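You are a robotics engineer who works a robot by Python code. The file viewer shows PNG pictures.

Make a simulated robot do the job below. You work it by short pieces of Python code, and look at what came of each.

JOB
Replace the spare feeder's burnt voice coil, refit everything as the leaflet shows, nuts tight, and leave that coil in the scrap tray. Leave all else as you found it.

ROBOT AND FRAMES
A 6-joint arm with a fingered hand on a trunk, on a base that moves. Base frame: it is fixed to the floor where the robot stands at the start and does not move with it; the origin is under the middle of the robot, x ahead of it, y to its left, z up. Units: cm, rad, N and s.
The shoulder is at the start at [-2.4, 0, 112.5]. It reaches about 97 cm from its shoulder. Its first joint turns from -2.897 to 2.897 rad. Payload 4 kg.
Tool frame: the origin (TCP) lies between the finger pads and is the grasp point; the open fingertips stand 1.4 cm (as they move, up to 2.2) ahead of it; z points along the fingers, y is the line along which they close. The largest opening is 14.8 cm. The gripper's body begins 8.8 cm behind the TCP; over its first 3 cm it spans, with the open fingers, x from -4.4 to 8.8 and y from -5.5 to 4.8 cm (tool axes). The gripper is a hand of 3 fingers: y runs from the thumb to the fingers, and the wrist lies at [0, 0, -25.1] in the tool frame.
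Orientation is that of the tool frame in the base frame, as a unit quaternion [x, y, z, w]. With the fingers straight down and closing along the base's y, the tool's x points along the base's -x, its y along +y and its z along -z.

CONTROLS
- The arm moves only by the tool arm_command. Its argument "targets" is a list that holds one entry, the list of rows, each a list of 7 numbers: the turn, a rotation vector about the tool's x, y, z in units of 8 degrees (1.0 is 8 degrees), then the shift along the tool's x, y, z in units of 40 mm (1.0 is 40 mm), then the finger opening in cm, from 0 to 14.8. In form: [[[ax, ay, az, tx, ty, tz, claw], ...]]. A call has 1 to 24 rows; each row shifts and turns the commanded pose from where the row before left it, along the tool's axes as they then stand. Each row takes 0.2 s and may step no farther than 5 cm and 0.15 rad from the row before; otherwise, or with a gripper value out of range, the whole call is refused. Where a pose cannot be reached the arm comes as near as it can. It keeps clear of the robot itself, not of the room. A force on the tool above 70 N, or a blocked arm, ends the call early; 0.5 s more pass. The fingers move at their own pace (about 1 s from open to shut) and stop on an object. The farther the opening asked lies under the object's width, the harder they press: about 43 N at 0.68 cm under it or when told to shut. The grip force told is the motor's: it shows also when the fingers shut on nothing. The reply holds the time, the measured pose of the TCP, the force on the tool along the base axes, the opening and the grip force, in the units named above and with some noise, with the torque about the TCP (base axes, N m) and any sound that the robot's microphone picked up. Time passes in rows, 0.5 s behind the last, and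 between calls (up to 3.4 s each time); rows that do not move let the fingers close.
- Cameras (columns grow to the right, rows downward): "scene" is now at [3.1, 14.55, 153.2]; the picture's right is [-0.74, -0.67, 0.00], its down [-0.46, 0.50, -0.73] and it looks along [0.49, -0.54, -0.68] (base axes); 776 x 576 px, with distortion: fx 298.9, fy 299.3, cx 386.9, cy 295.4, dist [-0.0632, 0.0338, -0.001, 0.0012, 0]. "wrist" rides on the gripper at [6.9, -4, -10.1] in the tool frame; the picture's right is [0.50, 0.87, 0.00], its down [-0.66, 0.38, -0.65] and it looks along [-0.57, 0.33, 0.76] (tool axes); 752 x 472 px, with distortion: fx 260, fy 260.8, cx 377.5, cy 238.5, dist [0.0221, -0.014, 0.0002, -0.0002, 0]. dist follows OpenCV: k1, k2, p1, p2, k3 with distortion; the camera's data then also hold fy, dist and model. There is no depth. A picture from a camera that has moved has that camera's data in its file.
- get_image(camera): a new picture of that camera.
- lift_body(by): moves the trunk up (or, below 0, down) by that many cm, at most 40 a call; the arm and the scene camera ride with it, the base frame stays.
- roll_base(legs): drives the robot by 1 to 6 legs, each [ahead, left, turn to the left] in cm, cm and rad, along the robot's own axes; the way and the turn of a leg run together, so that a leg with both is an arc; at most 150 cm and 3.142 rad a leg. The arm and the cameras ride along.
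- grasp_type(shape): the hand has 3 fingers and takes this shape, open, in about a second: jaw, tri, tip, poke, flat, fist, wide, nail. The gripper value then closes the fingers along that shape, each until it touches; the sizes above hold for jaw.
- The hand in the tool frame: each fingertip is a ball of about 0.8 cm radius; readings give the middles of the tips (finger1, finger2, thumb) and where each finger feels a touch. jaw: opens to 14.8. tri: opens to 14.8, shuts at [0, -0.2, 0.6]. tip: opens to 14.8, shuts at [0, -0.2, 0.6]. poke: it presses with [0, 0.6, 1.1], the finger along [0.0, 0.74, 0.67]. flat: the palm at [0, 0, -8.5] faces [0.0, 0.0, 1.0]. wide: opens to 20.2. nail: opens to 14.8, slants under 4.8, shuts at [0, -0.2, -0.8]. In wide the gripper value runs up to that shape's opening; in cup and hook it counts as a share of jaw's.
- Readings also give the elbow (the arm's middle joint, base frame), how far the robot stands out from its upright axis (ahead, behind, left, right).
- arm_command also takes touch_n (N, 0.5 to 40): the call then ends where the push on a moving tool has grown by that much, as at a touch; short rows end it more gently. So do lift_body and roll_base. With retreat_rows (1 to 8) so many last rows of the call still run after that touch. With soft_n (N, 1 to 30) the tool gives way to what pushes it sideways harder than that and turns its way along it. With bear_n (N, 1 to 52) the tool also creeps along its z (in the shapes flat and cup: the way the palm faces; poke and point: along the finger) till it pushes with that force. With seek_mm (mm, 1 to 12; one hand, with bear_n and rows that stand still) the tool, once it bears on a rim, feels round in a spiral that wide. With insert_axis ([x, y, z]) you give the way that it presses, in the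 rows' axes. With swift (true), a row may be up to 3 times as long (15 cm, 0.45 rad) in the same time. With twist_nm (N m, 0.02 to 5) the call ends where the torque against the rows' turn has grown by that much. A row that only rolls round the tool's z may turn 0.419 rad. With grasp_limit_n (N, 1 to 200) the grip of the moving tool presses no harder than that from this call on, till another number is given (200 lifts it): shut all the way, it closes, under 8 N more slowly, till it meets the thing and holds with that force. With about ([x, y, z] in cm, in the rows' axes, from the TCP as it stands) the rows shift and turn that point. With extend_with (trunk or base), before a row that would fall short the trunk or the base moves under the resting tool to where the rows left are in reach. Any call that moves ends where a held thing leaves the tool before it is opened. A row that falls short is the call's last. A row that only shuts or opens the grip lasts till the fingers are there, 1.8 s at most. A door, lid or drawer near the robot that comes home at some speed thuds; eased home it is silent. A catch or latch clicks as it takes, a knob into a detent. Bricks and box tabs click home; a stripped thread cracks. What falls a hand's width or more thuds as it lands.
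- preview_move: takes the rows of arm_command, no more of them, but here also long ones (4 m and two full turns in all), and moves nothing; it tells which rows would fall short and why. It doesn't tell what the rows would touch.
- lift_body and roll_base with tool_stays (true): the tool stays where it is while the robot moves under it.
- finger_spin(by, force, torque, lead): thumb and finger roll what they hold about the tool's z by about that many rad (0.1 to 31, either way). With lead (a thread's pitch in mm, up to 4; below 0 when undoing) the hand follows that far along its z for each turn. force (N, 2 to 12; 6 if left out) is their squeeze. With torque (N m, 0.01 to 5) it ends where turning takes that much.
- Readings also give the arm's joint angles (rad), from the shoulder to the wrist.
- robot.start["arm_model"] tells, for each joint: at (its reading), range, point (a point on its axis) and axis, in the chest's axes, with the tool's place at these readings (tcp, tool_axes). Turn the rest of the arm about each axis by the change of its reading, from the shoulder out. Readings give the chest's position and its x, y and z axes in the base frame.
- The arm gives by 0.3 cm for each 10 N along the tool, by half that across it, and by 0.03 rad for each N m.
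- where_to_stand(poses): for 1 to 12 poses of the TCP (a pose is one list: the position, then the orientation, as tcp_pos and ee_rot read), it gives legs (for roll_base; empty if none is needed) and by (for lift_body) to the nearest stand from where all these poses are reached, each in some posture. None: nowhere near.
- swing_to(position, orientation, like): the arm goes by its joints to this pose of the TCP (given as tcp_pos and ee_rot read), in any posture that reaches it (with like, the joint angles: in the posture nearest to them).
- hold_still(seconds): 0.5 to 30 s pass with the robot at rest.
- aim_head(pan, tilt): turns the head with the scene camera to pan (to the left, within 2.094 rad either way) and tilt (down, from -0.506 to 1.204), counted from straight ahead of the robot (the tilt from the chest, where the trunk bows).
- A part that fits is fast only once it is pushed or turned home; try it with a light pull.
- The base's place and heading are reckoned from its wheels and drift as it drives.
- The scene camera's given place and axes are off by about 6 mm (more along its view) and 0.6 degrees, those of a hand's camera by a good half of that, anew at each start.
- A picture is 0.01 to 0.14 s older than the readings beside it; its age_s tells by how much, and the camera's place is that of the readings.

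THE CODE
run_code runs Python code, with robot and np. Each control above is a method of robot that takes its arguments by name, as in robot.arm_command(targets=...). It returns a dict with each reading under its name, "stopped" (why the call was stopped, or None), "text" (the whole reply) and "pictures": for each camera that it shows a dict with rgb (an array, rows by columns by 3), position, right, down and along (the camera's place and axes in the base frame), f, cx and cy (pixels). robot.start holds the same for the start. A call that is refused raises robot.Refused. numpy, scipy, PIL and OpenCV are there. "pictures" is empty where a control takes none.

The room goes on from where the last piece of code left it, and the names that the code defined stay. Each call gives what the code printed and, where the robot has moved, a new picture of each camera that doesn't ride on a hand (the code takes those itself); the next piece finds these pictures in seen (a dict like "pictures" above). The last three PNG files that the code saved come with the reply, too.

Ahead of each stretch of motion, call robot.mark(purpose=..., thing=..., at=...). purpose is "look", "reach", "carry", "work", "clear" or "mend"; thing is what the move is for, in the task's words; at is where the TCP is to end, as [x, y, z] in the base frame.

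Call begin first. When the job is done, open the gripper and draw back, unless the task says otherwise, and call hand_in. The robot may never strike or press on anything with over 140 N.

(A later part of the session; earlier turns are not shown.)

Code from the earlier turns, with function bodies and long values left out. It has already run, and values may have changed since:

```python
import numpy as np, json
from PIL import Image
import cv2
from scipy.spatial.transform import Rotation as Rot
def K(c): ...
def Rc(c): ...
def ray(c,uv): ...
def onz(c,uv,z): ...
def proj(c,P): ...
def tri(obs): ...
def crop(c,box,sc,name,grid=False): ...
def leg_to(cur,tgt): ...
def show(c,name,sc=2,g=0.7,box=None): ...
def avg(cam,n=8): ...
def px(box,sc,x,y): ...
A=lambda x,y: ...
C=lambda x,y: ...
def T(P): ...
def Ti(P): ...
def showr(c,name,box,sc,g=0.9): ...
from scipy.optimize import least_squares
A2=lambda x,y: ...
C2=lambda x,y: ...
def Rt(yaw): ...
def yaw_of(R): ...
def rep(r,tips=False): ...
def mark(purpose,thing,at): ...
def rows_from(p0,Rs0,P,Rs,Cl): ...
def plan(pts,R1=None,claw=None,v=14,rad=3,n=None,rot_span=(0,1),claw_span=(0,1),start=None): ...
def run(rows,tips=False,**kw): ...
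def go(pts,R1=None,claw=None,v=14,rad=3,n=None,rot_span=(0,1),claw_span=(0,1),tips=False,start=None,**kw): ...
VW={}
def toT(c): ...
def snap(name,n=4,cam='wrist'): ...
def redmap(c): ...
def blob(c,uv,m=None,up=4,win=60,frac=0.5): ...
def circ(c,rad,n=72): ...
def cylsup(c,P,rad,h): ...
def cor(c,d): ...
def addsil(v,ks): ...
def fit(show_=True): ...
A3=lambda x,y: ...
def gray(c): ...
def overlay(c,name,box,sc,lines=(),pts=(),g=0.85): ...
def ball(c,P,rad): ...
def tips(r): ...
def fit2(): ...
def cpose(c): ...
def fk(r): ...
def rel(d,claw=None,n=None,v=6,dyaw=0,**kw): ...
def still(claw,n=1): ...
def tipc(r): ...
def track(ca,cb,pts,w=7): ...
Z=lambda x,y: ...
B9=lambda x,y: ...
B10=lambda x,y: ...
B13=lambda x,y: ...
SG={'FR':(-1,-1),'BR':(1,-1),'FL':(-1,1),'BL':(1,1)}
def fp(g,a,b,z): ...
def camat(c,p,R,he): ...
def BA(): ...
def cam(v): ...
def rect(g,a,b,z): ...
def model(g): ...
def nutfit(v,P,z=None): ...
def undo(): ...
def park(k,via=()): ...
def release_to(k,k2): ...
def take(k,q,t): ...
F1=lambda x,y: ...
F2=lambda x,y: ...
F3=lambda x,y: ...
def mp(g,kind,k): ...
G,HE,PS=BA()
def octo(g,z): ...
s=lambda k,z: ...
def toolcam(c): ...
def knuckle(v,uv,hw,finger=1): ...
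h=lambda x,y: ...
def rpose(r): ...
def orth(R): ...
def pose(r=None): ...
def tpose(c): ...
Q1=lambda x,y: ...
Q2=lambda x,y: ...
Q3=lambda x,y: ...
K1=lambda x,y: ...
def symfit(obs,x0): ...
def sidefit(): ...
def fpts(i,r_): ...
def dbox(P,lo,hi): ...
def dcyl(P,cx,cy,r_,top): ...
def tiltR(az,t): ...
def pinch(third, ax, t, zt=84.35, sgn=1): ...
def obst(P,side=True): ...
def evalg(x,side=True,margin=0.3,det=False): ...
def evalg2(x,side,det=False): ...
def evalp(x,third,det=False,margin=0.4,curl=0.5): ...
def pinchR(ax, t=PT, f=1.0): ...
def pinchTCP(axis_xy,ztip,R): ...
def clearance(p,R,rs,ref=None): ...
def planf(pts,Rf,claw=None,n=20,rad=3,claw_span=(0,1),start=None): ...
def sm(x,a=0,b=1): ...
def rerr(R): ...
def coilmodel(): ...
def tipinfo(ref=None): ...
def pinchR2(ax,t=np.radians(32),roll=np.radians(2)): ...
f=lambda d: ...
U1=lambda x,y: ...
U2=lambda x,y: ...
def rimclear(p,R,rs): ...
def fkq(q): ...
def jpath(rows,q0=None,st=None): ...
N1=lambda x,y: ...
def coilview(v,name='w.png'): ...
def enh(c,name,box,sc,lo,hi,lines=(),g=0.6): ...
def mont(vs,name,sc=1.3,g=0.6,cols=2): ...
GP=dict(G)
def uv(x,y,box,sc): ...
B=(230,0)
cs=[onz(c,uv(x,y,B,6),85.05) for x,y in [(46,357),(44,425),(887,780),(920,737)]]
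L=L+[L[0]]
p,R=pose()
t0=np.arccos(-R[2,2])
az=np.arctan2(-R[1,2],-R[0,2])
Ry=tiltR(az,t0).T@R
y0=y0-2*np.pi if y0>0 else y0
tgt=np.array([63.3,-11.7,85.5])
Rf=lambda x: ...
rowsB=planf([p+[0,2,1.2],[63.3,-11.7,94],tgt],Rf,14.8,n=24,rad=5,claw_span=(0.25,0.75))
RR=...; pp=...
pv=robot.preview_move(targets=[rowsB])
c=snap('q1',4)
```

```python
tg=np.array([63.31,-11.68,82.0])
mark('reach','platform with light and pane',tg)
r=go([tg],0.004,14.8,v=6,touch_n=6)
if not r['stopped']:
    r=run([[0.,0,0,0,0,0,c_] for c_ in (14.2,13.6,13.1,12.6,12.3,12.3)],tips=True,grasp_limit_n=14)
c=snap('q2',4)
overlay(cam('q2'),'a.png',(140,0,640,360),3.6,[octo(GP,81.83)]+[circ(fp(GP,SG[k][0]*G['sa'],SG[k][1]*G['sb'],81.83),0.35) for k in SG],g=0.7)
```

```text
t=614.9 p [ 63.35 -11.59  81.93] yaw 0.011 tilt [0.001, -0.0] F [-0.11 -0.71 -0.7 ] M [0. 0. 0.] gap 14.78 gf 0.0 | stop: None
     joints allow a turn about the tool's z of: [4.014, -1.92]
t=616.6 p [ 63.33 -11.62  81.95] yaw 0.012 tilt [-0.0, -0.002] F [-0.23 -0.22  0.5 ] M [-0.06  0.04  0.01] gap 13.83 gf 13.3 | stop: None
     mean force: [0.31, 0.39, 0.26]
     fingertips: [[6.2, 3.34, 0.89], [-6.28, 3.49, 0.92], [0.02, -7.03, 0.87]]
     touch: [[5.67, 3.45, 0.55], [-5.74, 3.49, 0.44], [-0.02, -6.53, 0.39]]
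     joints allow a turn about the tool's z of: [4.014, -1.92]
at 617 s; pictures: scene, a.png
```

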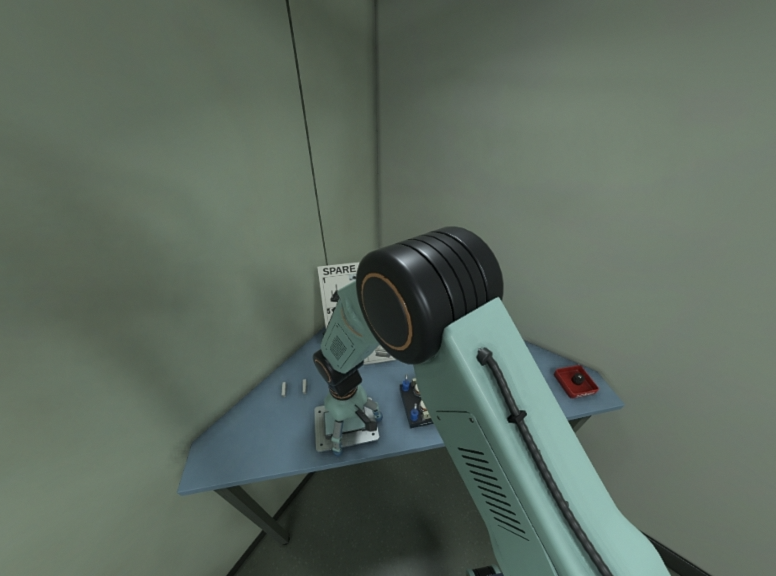

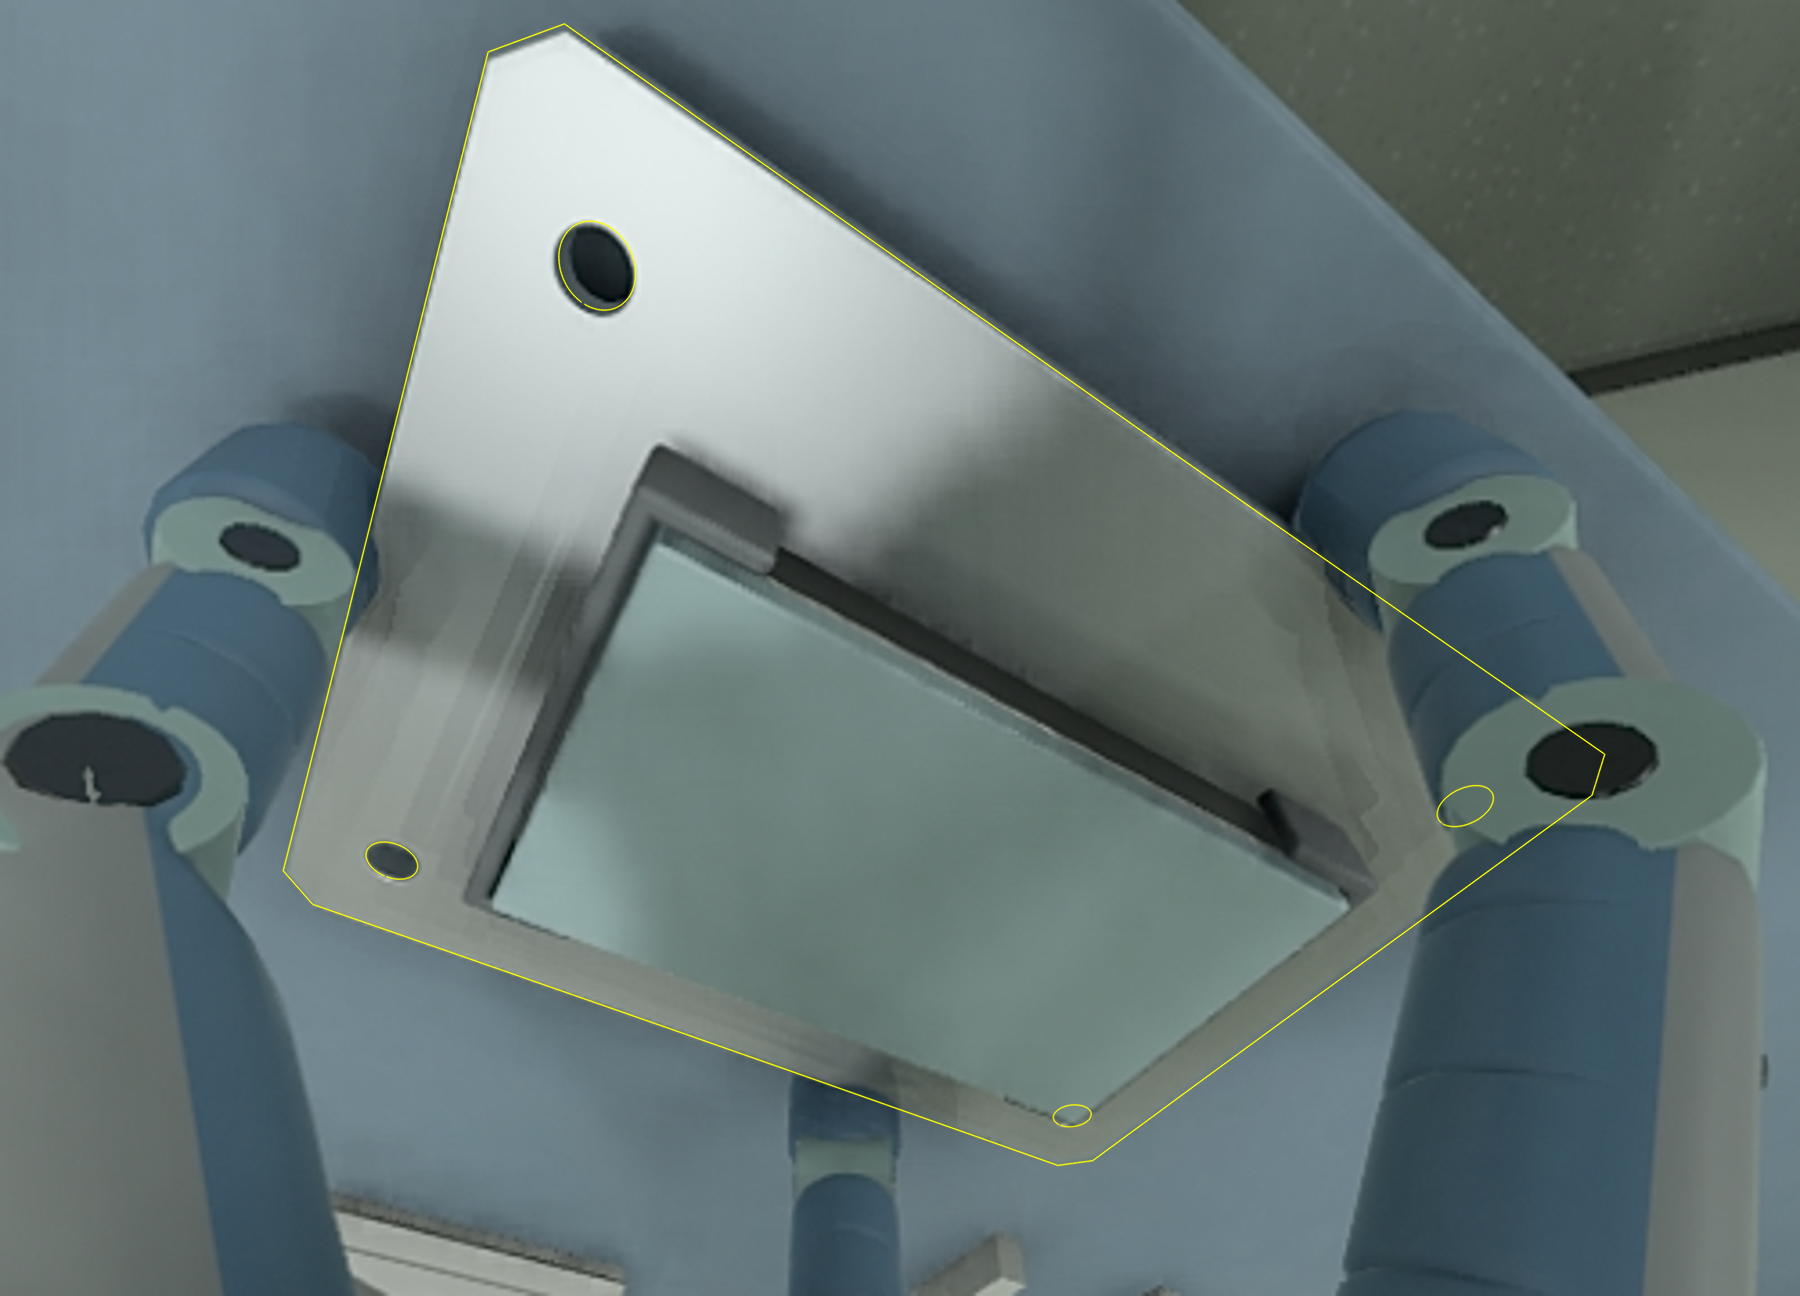

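```python
p,R=pose()
tg=np.array([G['cx'],G['cy']-1.08,90.9])
mark('carry','platform with light and pane',tg)
r=go([p+[0,0,10.3],[tg[0],tg[1],92.2],tg],0.008,v=11,rad=4,tips=True)
c=snap('q3',6)
p,R=tpose(VW['q3'])
GH=dict(G); GH['cx']=p[0]; GH['cy']=p[1]+1.08
overlay(cam('q3'),'a.png',(140,0,640,360),3.6,[octo(GH,p[2]-0.1)]+[circ(fp(GH,SG[k][0]*G['sa'],SG[k][1]*G['sb'],p[2]-0.1),0.35) for k in SG]+[circ(mp(G,'s',k),0.25) for k in SG],g=0.7)
```

```text
t=620.3 p [ 64.97 -34.85  90.86] yaw 0.002 tilt [0.002, 0.002] F [ 0.45  0.21 -5.2 ] M [-0.07  0.02  0.02] gap 13.83 gf 13.8 | stop: None
     fingertips: [[6.16, 3.53, 0.96], [-6.21, 3.59, 0.89], [0.06, -6.89, 0.8]]
     touch: [[5.7, 3.6, 0.56], [-5.65, 3.62, 0.51], [0.01, -6.31, 0.45]]
     joints allow a turn about the tool's z of: [4.538, -1.396]
at 620 s; pictures: scene, a.png
```

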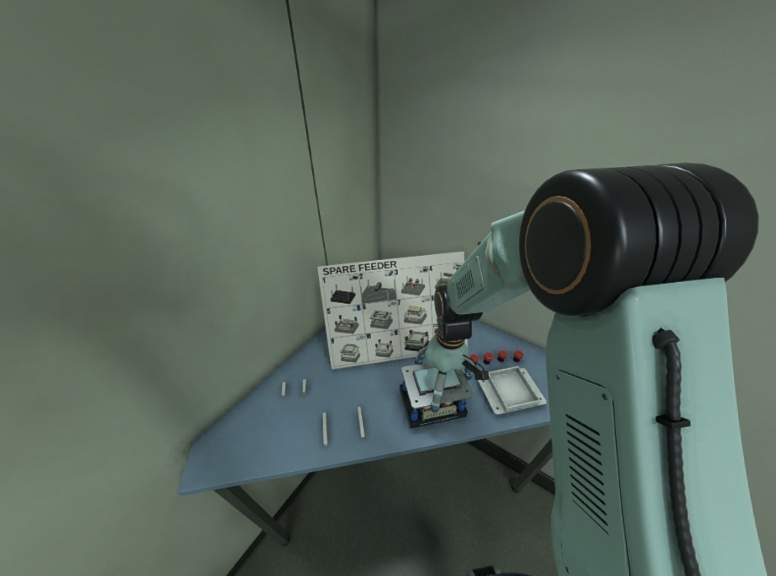

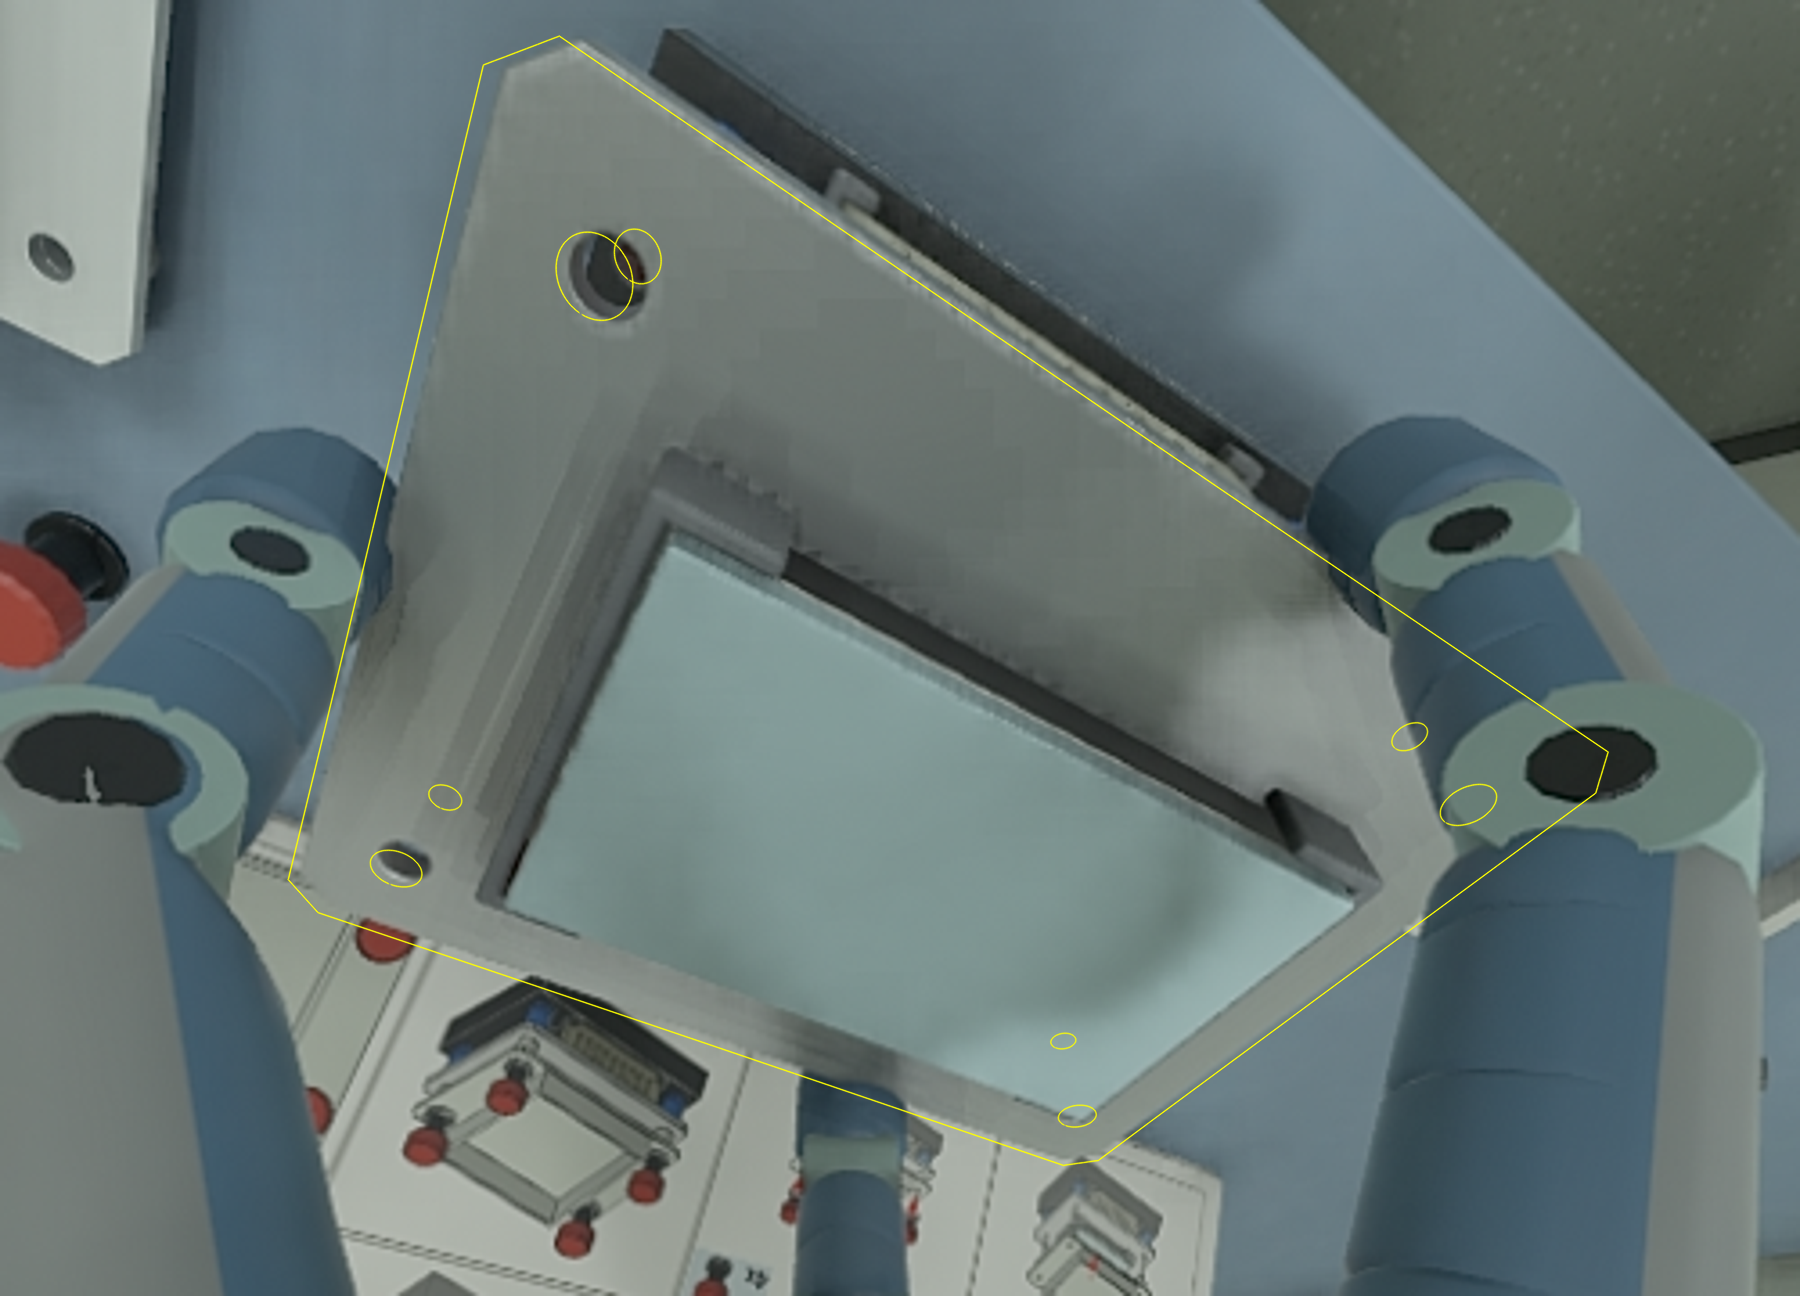

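```python
from scipy.ndimage import map_coordinates, gaussian_filter
def fmask(c,dil=5):
    # fingers: blue-ish or pale green parts are excluded by polygons given per call
    return None
def edgefit(c,segs,x0,sig,mask=None,rng=(4,2.5,1.5),step=0.25,minc=3,name=None,box=(140,0,640,360),sc=3.6,quiet=False):
    """segs: list of polylines in the object's frame; x=(cx,cy,cz,rx,ry,yaw); sig: prior sigmas"""
    im=c['rgb'].astype(float); Hh,Ww=im.shape[:2]
    Ps=[];Ds=[];Id=[]
    for k,L in enumerate(segs):
        L=np.array(L,float); S=np.r_[0,np.cumsum(np.linalg.norm(np.diff(L,axis=0),axis=1))]
        st=step if len(L)<10 else step/3
        s=np.arange(st/2,S[-1]-st/4,st); f=lambda s:np.array([np.interp(s,S,L[:,j]) for j in range(3)]).T
        Ps.append(f(s)); d=f(s+0.01)-f(s-0.01); Ds.append(d/np.linalg.norm(d,axis=1)[:,None]); Id+= [k]*len(s)
    Ps=np.concatenate(Ps);Ds=np.concatenate(Ds);Id=np.array(Id)
    W=lambda x,P:(Rot.from_rotvec([x[3],x[4],0]).as_matrix()@Rot.from_euler('z',x[5]).as_matrix()@P.T).T+x[:3]
    x0=np.array(x0,float); x=x0.copy(); sig=np.array(sig,float)
    for rg in rng:
        u=proj(c,W(x,Ps)); tn=proj(c,W(x,Ps+0.02*Ds))-u; tn/=np.linalg.norm(tn,axis=1)[:,None]; nr=np.c_[-tn[:,1],tn[:,0]]
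        o=np.arange(-rg-1,rg+1.01,0.25); prof=0
        for a in(-1,0,1):
            q=u[:,None]+o[None,:,None]*nr[:,None]+a*tn[:,None]
            prof=prof+np.stack([map_coordinates(im[...,j],[q[...,1],q[...,0]],order=3,mode='nearest') for j in range(3)],-1)/3
        g=np.linalg.norm(prof[:,4:]-prof[:,:-4],axis=2); oo=o[2:-2]; g[:,:2]=0; g[:,-2:]=0
        j=g.argmax(1); gm=g.max(1); off=np.array([ (oo[max(0,jj-3):jj+4]*g[i,max(0,jj-3):jj+4]**3).sum()/max(1e-9,(g[i,max(0,jj-3):jj+4]**3).sum()) for i,jj in enumerate(j)])
        ok=(gm>minc)&(u[:,0]>3)&(u[:,0]<Ww-3)&(u[:,1]>3)&(u[:,1]<Hh-3)&(j>2)&(j<len(oo)-3)
        if mask is not None: ok&=mask[np.clip(u[:,1].round().astype(int),0,Hh-1),np.clip(u[:,0].round().astype(int),0,Ww-1)]==0
        e=u+off[:,None]*nr
        res=lambda x:((proj(c,W(x,Ps[ok]))-e[ok])*nr[ok]).sum(1)
        def f(x):
            r=res(x)/0.5; return np.r_[np.sign(r)*np.sqrt(np.log1p(r*r))*0.6,(x-x0)/sig]
        x=least_squares(f,x,x_scale=[1,1,1,.1,.1,.1]).x
    r=res(x)
    if not quiet: print('x',np.round(x[:3],3).tolist(),np.round(x[3:],4).tolist(),'n',ok.sum(),'med per edge',[(k,int((Id[ok]==k).sum()),round(float(np.median(r[Id[ok]==k])),2)) for k in np.unique(Id[ok]).tolist()])
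    if name: overlay(c,name,box,sc,[W(x,np.array(L,float)) for L in segs],g=0.7); I=np.array(Image.open(name)); [cv2.circle(I,tuple(np.round((q+0.5-np.array(box[:2]))*sc-0.5).astype(int).tolist()),2,(255,0,255),-1) for q in e[ok]]; Image.fromarray(I).save(name)
    return x
def polymask(polys,box=(140,0),sc=3.6):
    m=np.zeros((472,752),np.uint8)
    for P in polys: cv2.fillPoly(m,[np.round(np.array(P)/sc+box).astype(np.int32)],1)
    return m
MG=polymask([[(0,400),(330,400),(430,470),(420,640),(350,720),(260,900),(380,1300),(0,1300)],[(1270,400),(1800,400),(1800,1300),(1320,1300),(1390,920),(1420,850),(1360,680),(1270,560)]])
fa,fb,ch=G['fa'],G['fb'],G['ch']
def plateseg(th,fa=fa,fb=fb,hr=0.35):
    return [[(-fa+ch+.2,-fb,0),(fa-ch-.2,-fb,0)],[(fa,-fb+ch+.2,0),(fa,fb-ch-.2,0)],[(fa-ch-.2,fb,0),(-fa+ch+.2,fb,0)],[(-fa,fb-ch-.2,-th),(-fa,-fb+ch+.2,-th)],
            circ(np.array([-G['sa'],-G['sb'],0]),hr),circ(np.array([G['sa'],-G['sb'],0]),hr)]
PSEG=plateseg(0.55)
SIG=[1,1,0.1,0.01,0.01,1]
for v,x0,m in [('q1',[63.3,-10.6,81.83,0,0,0.004],None),('p7',[63.3,-10.6,81.83,0,0,0.004],MG),('q2',[63.3,-10.6,81.83,0,0,0.004],MG),('p2',[G['cx'],G['cy'],85.84,0,0,0.004],MG),('p1',[G['cx'],G['cy'],85.84,0,0,0.004],None)]:
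    print(v,end=' '); x=edgefit(cam(v),PSEG,x0,SIG,m,name='b.png' if v=='q2' else None)
p,R=tpose(VW['q3']); print(p,yaw_of(R))
xq=edgefit(cam('q3'),PSEG,[p[0]-0.03,p[1]+1.2,p[2]-0.1,0,0,-0.005],SIG,MG,name='a.png')
```

```text
q1 x [63.318, -10.535, 81.742] [-0.0014, -0.0033, 0.0077] n 240 med per edge [(0, 40, 0.06), (1, 54, -0.06), (2, 40, 0.08), (3, 54, -0.1), (4, 26, -0.43), (5, 26, 0.05)]
p7 x [63.373, -10.551, 81.733] [0.0011, -0.0023, 0.0071] n 182 med per edge [(0, 24, 0.07), (1, 54, -0.01), (2, 27, -0.03), (3, 30, 0.09), (4, 21, -0.25), (5, 26, 0.09)]
q2 x [63.376, -10.595, 81.739] [0.0002, -0.0021, 0.0073] n 170 med per edge [(0, 16, 0.1), (1, 50, 0.01), (2, 28, -0.02), (3, 29, 0.12), (4, 21, -0.3), (5, 26, -0.01)]
p2 x [65.046, -33.604, 85.763] [-0.0039, -0.0047, 0.0033] n 168 med per edge [(0, 12, 0.35), (1, 52, -0.03), (2, 29, 0.07), (3, 33, -0.12), (4, 22, -0.14), (5, 20, -0.12)]
p1 x [65.025, -33.675, 85.731] [-0.0048, -0.0059, 0.0039] n 230 med per edge [(0, 40, 0.18), (1, 51, -0.06), (2, 40, 0.11), (3, 54, -0.08), (4, 21, 0.03), (5, 24, -0.2)]
[ 64.98 -34.85  90.87] 0.0021462020409042095
x [64.962, -33.681, 90.613] [-0.0001, -0.0001, -0.0016] n 171 med per edge [(0, 20, 0.59), (1, 47, -0.08), (2, 27, 0.06), (3, 25, -0.41), (4, 26, -0.6), (5, 26, 0.07)]
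at 620 s; pictures: b.png, a.png
```

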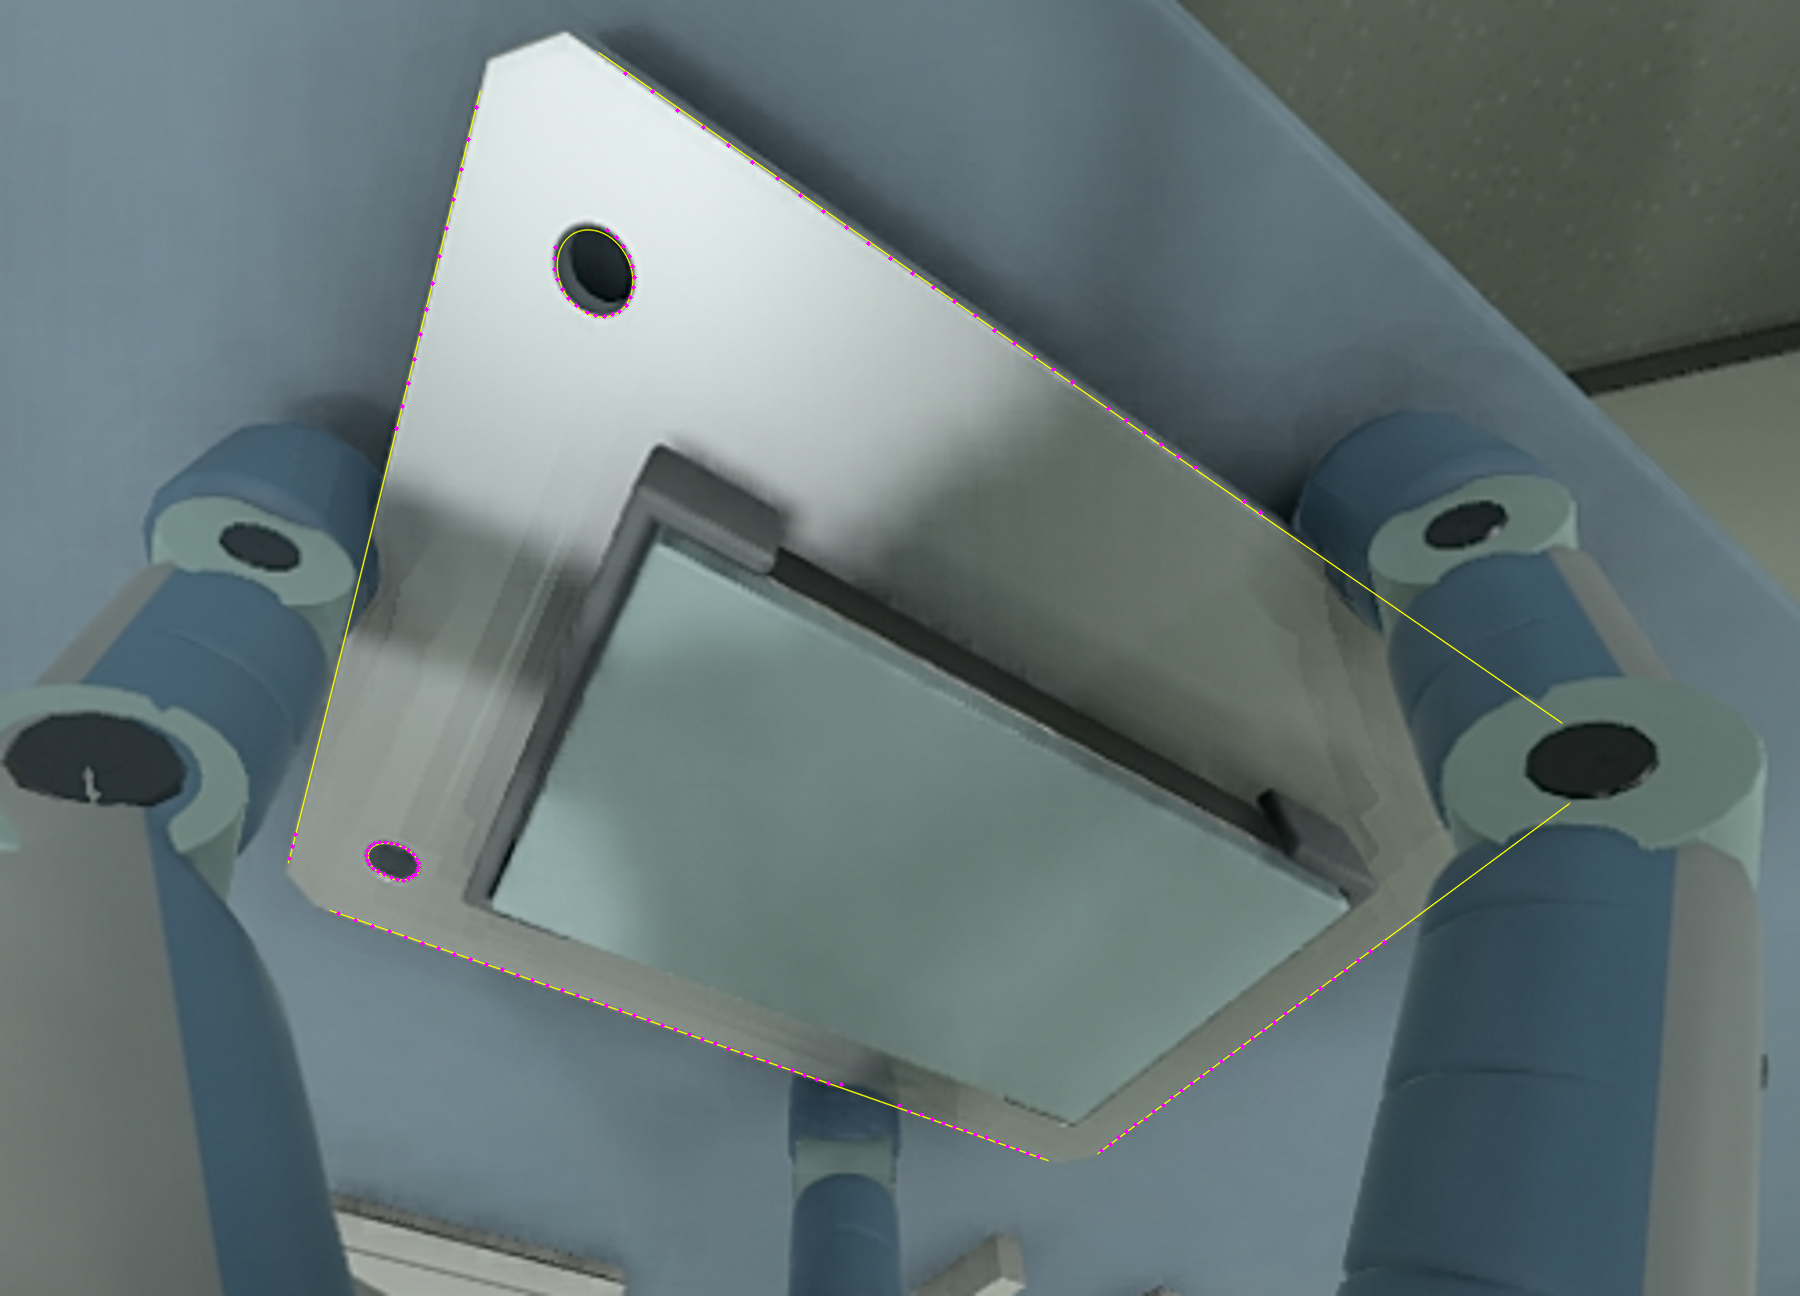

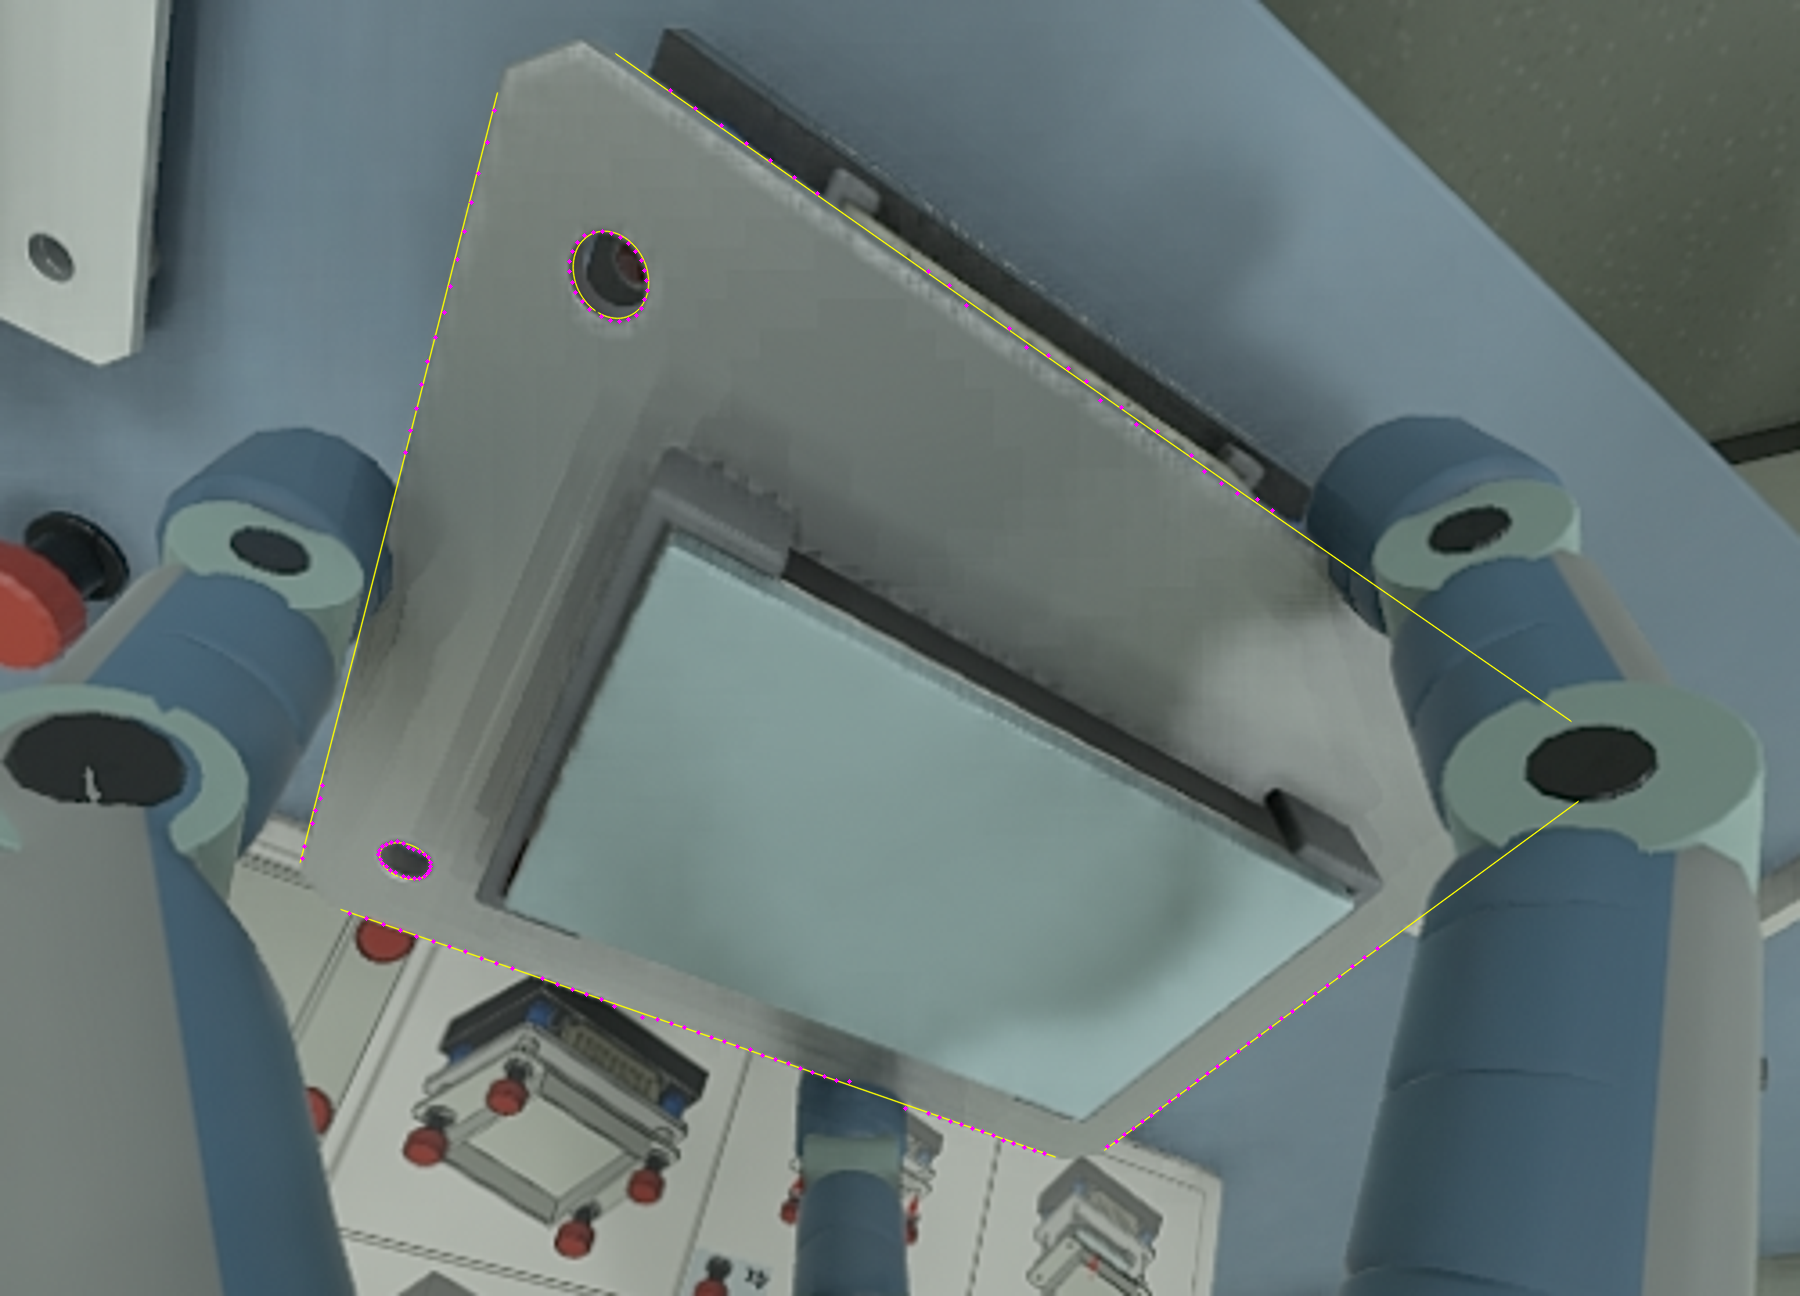

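```python
REFP=np.array([65.035,-33.645,0.0036])
def aligned(view,x,ref,z):
    """TCP pose that brings the held thing (pose x) to ref=(n,t,yaw), TCP height z"""
    p,R=tpose(VW[view]); Rz=Rot.from_euler('z',ref[2]-x[5]).as_matrix()
    q=np.r_[ref[:2],0]+Rz@(p-np.r_[x[:2],0]); q[2]=z
    return q,Rz@R
q,Rq=aligned('q3',xq,REFP,88.9); print(q,yaw_of(Rq))
mark('carry','platform with light and pane',np.r_[q[:2],86.0])
r=go([np.r_[q[:2],90.35],q],Rq,n=6,rad=0.2,rot_span=(0,0.3),touch_n=3,tips=True)
c=snap('q4',6)
p,R=tpose(VW['q4'])
x4=edgefit(cam('q4'),PSEG,[p[0]-0.02,p[1]+1.17,p[2]-0.25,0,0,yaw_of(R)-0.004],SIG,MG,name='a.png')
```

```text
[ 65.06 -34.81  88.9 ] 0.0073384020129265174
t=621.8 p [ 64.98 -34.83  88.81] yaw 0.010 tilt [0.0, 0.0] F [ 0.08 -0.41 -3.6 ] M [-0.03  0.03 -0.03] gap 13.82 gf 14.2 | stop: None
     fingertips: [[6.21, 3.59, 0.9], [-6.34, 3.58, 0.79], [0.06, -6.89, 0.8]]
     touch: [[5.75, 3.53, 0.61], [-5.6, 3.54, 0.58], [-0.02, -6.32, 0.42]]
     joints allow a turn about the tool's z of: [4.538, -1.396]
x [64.961, -33.611, 88.542] [-0.0019, -0.0019, 0.0054] n 165 med per edge [(0, 21, 0.22), (1, 40, -0.11), (2, 27, 0.03), (3, 31, -0.12), (4, 22, 0.19), (5, 24, -0.28)]
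at 622 s; pictures: scene, a.png
```

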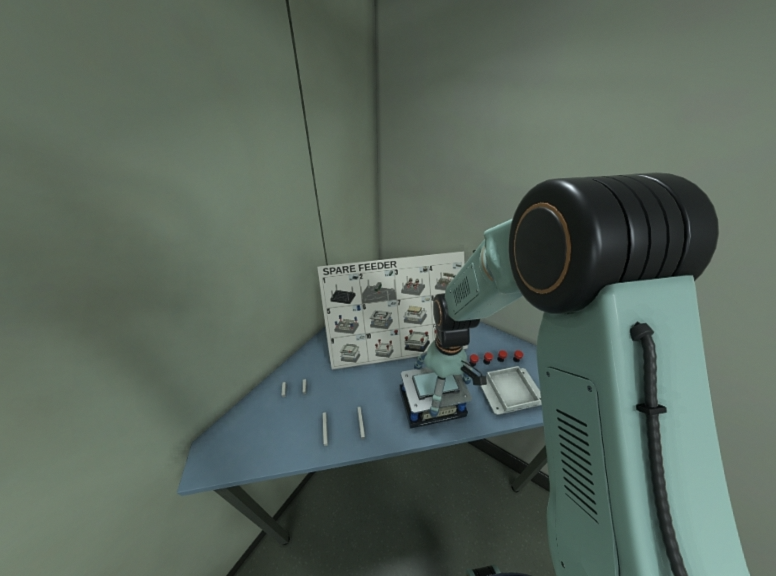

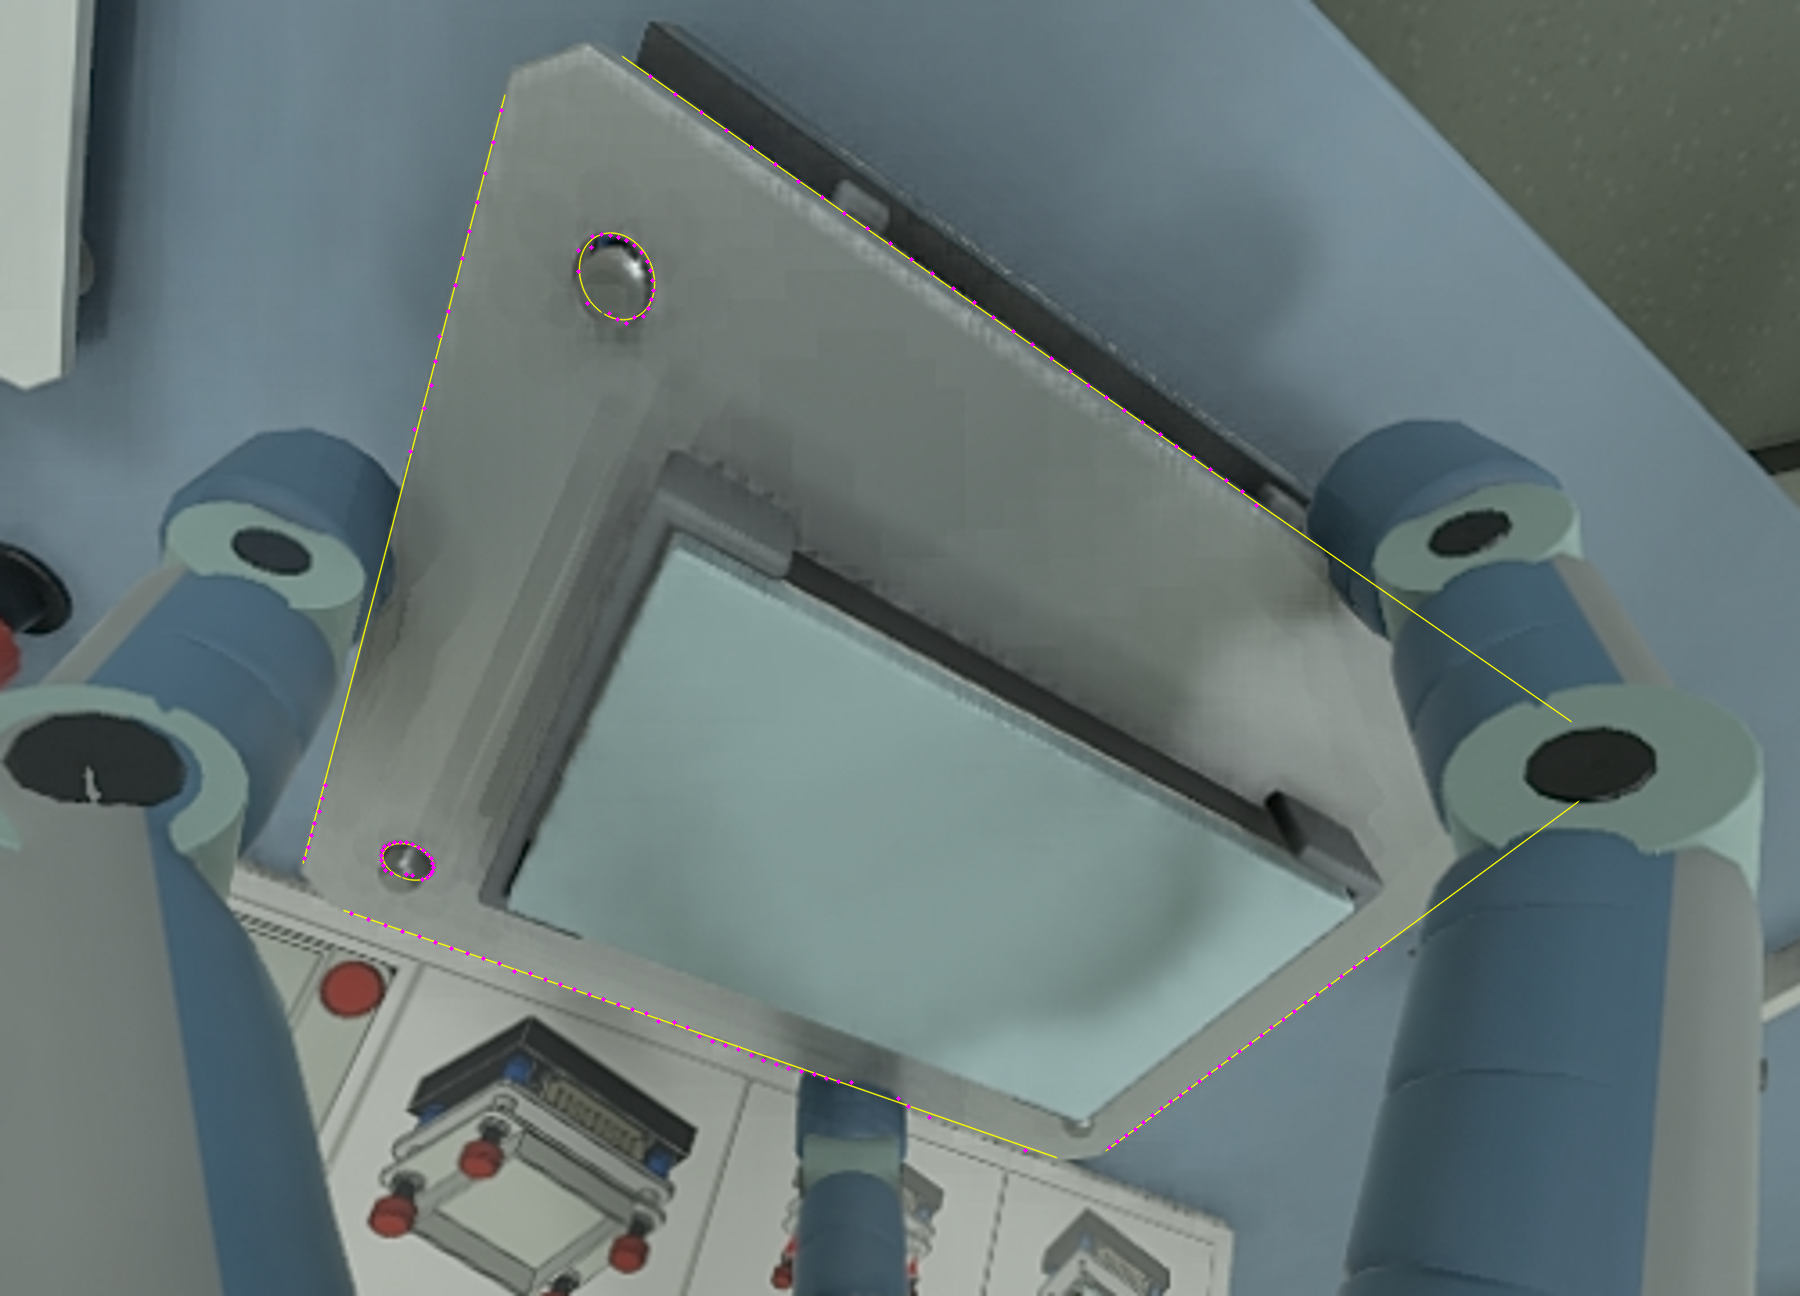

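```python
p,R=pose()
tg=np.array([p[0]+0.04,p[1]-0.02,85.9])
mark('carry','platform with light and pane',tg)
r=go([tg],0.008,n=9,touch_n=4,tips=True)
c=snap('q5',6)
p,R=tpose(VW['q5'])
x5=edgefit(cam('q5'),PSEG,[p[0]-0.02,p[1]+1.2,p[2]-0.25,0,0,yaw_of(R)-0.004],SIG,MG,name='a.png')
```

```text
t=623.9 p [ 65.06 -34.82  86.05] yaw 0.011 tilt [0.002, -0.0] F [-0.49  0.11 -0.5 ] M [-0.03 -0.    0.02] gap 13.89 gf 14.3 | stop: None
     fingertips: [[6.21, 3.59, 0.9], [-6.34, 3.58, 0.79], [0.06, -6.89, 0.8]]
     touch: [[5.69, 3.58, 0.56], [-5.66, 3.56, 0.54], [0.07, -6.35, 0.44]]
     joints allow a turn about the tool's z of: [4.538, -1.396]
x [65.029, -33.622, 85.79] [-0.0023, -0.006, 0.0074] n 173 med per edge [(0, 21, 0.25), (1, 51, -0.07), (2, 27, 0.08), (3, 28, -0.08), (4, 21, 0.05), (5, 25, -0.22)]
at 624 s; pictures: scene, a.png
```

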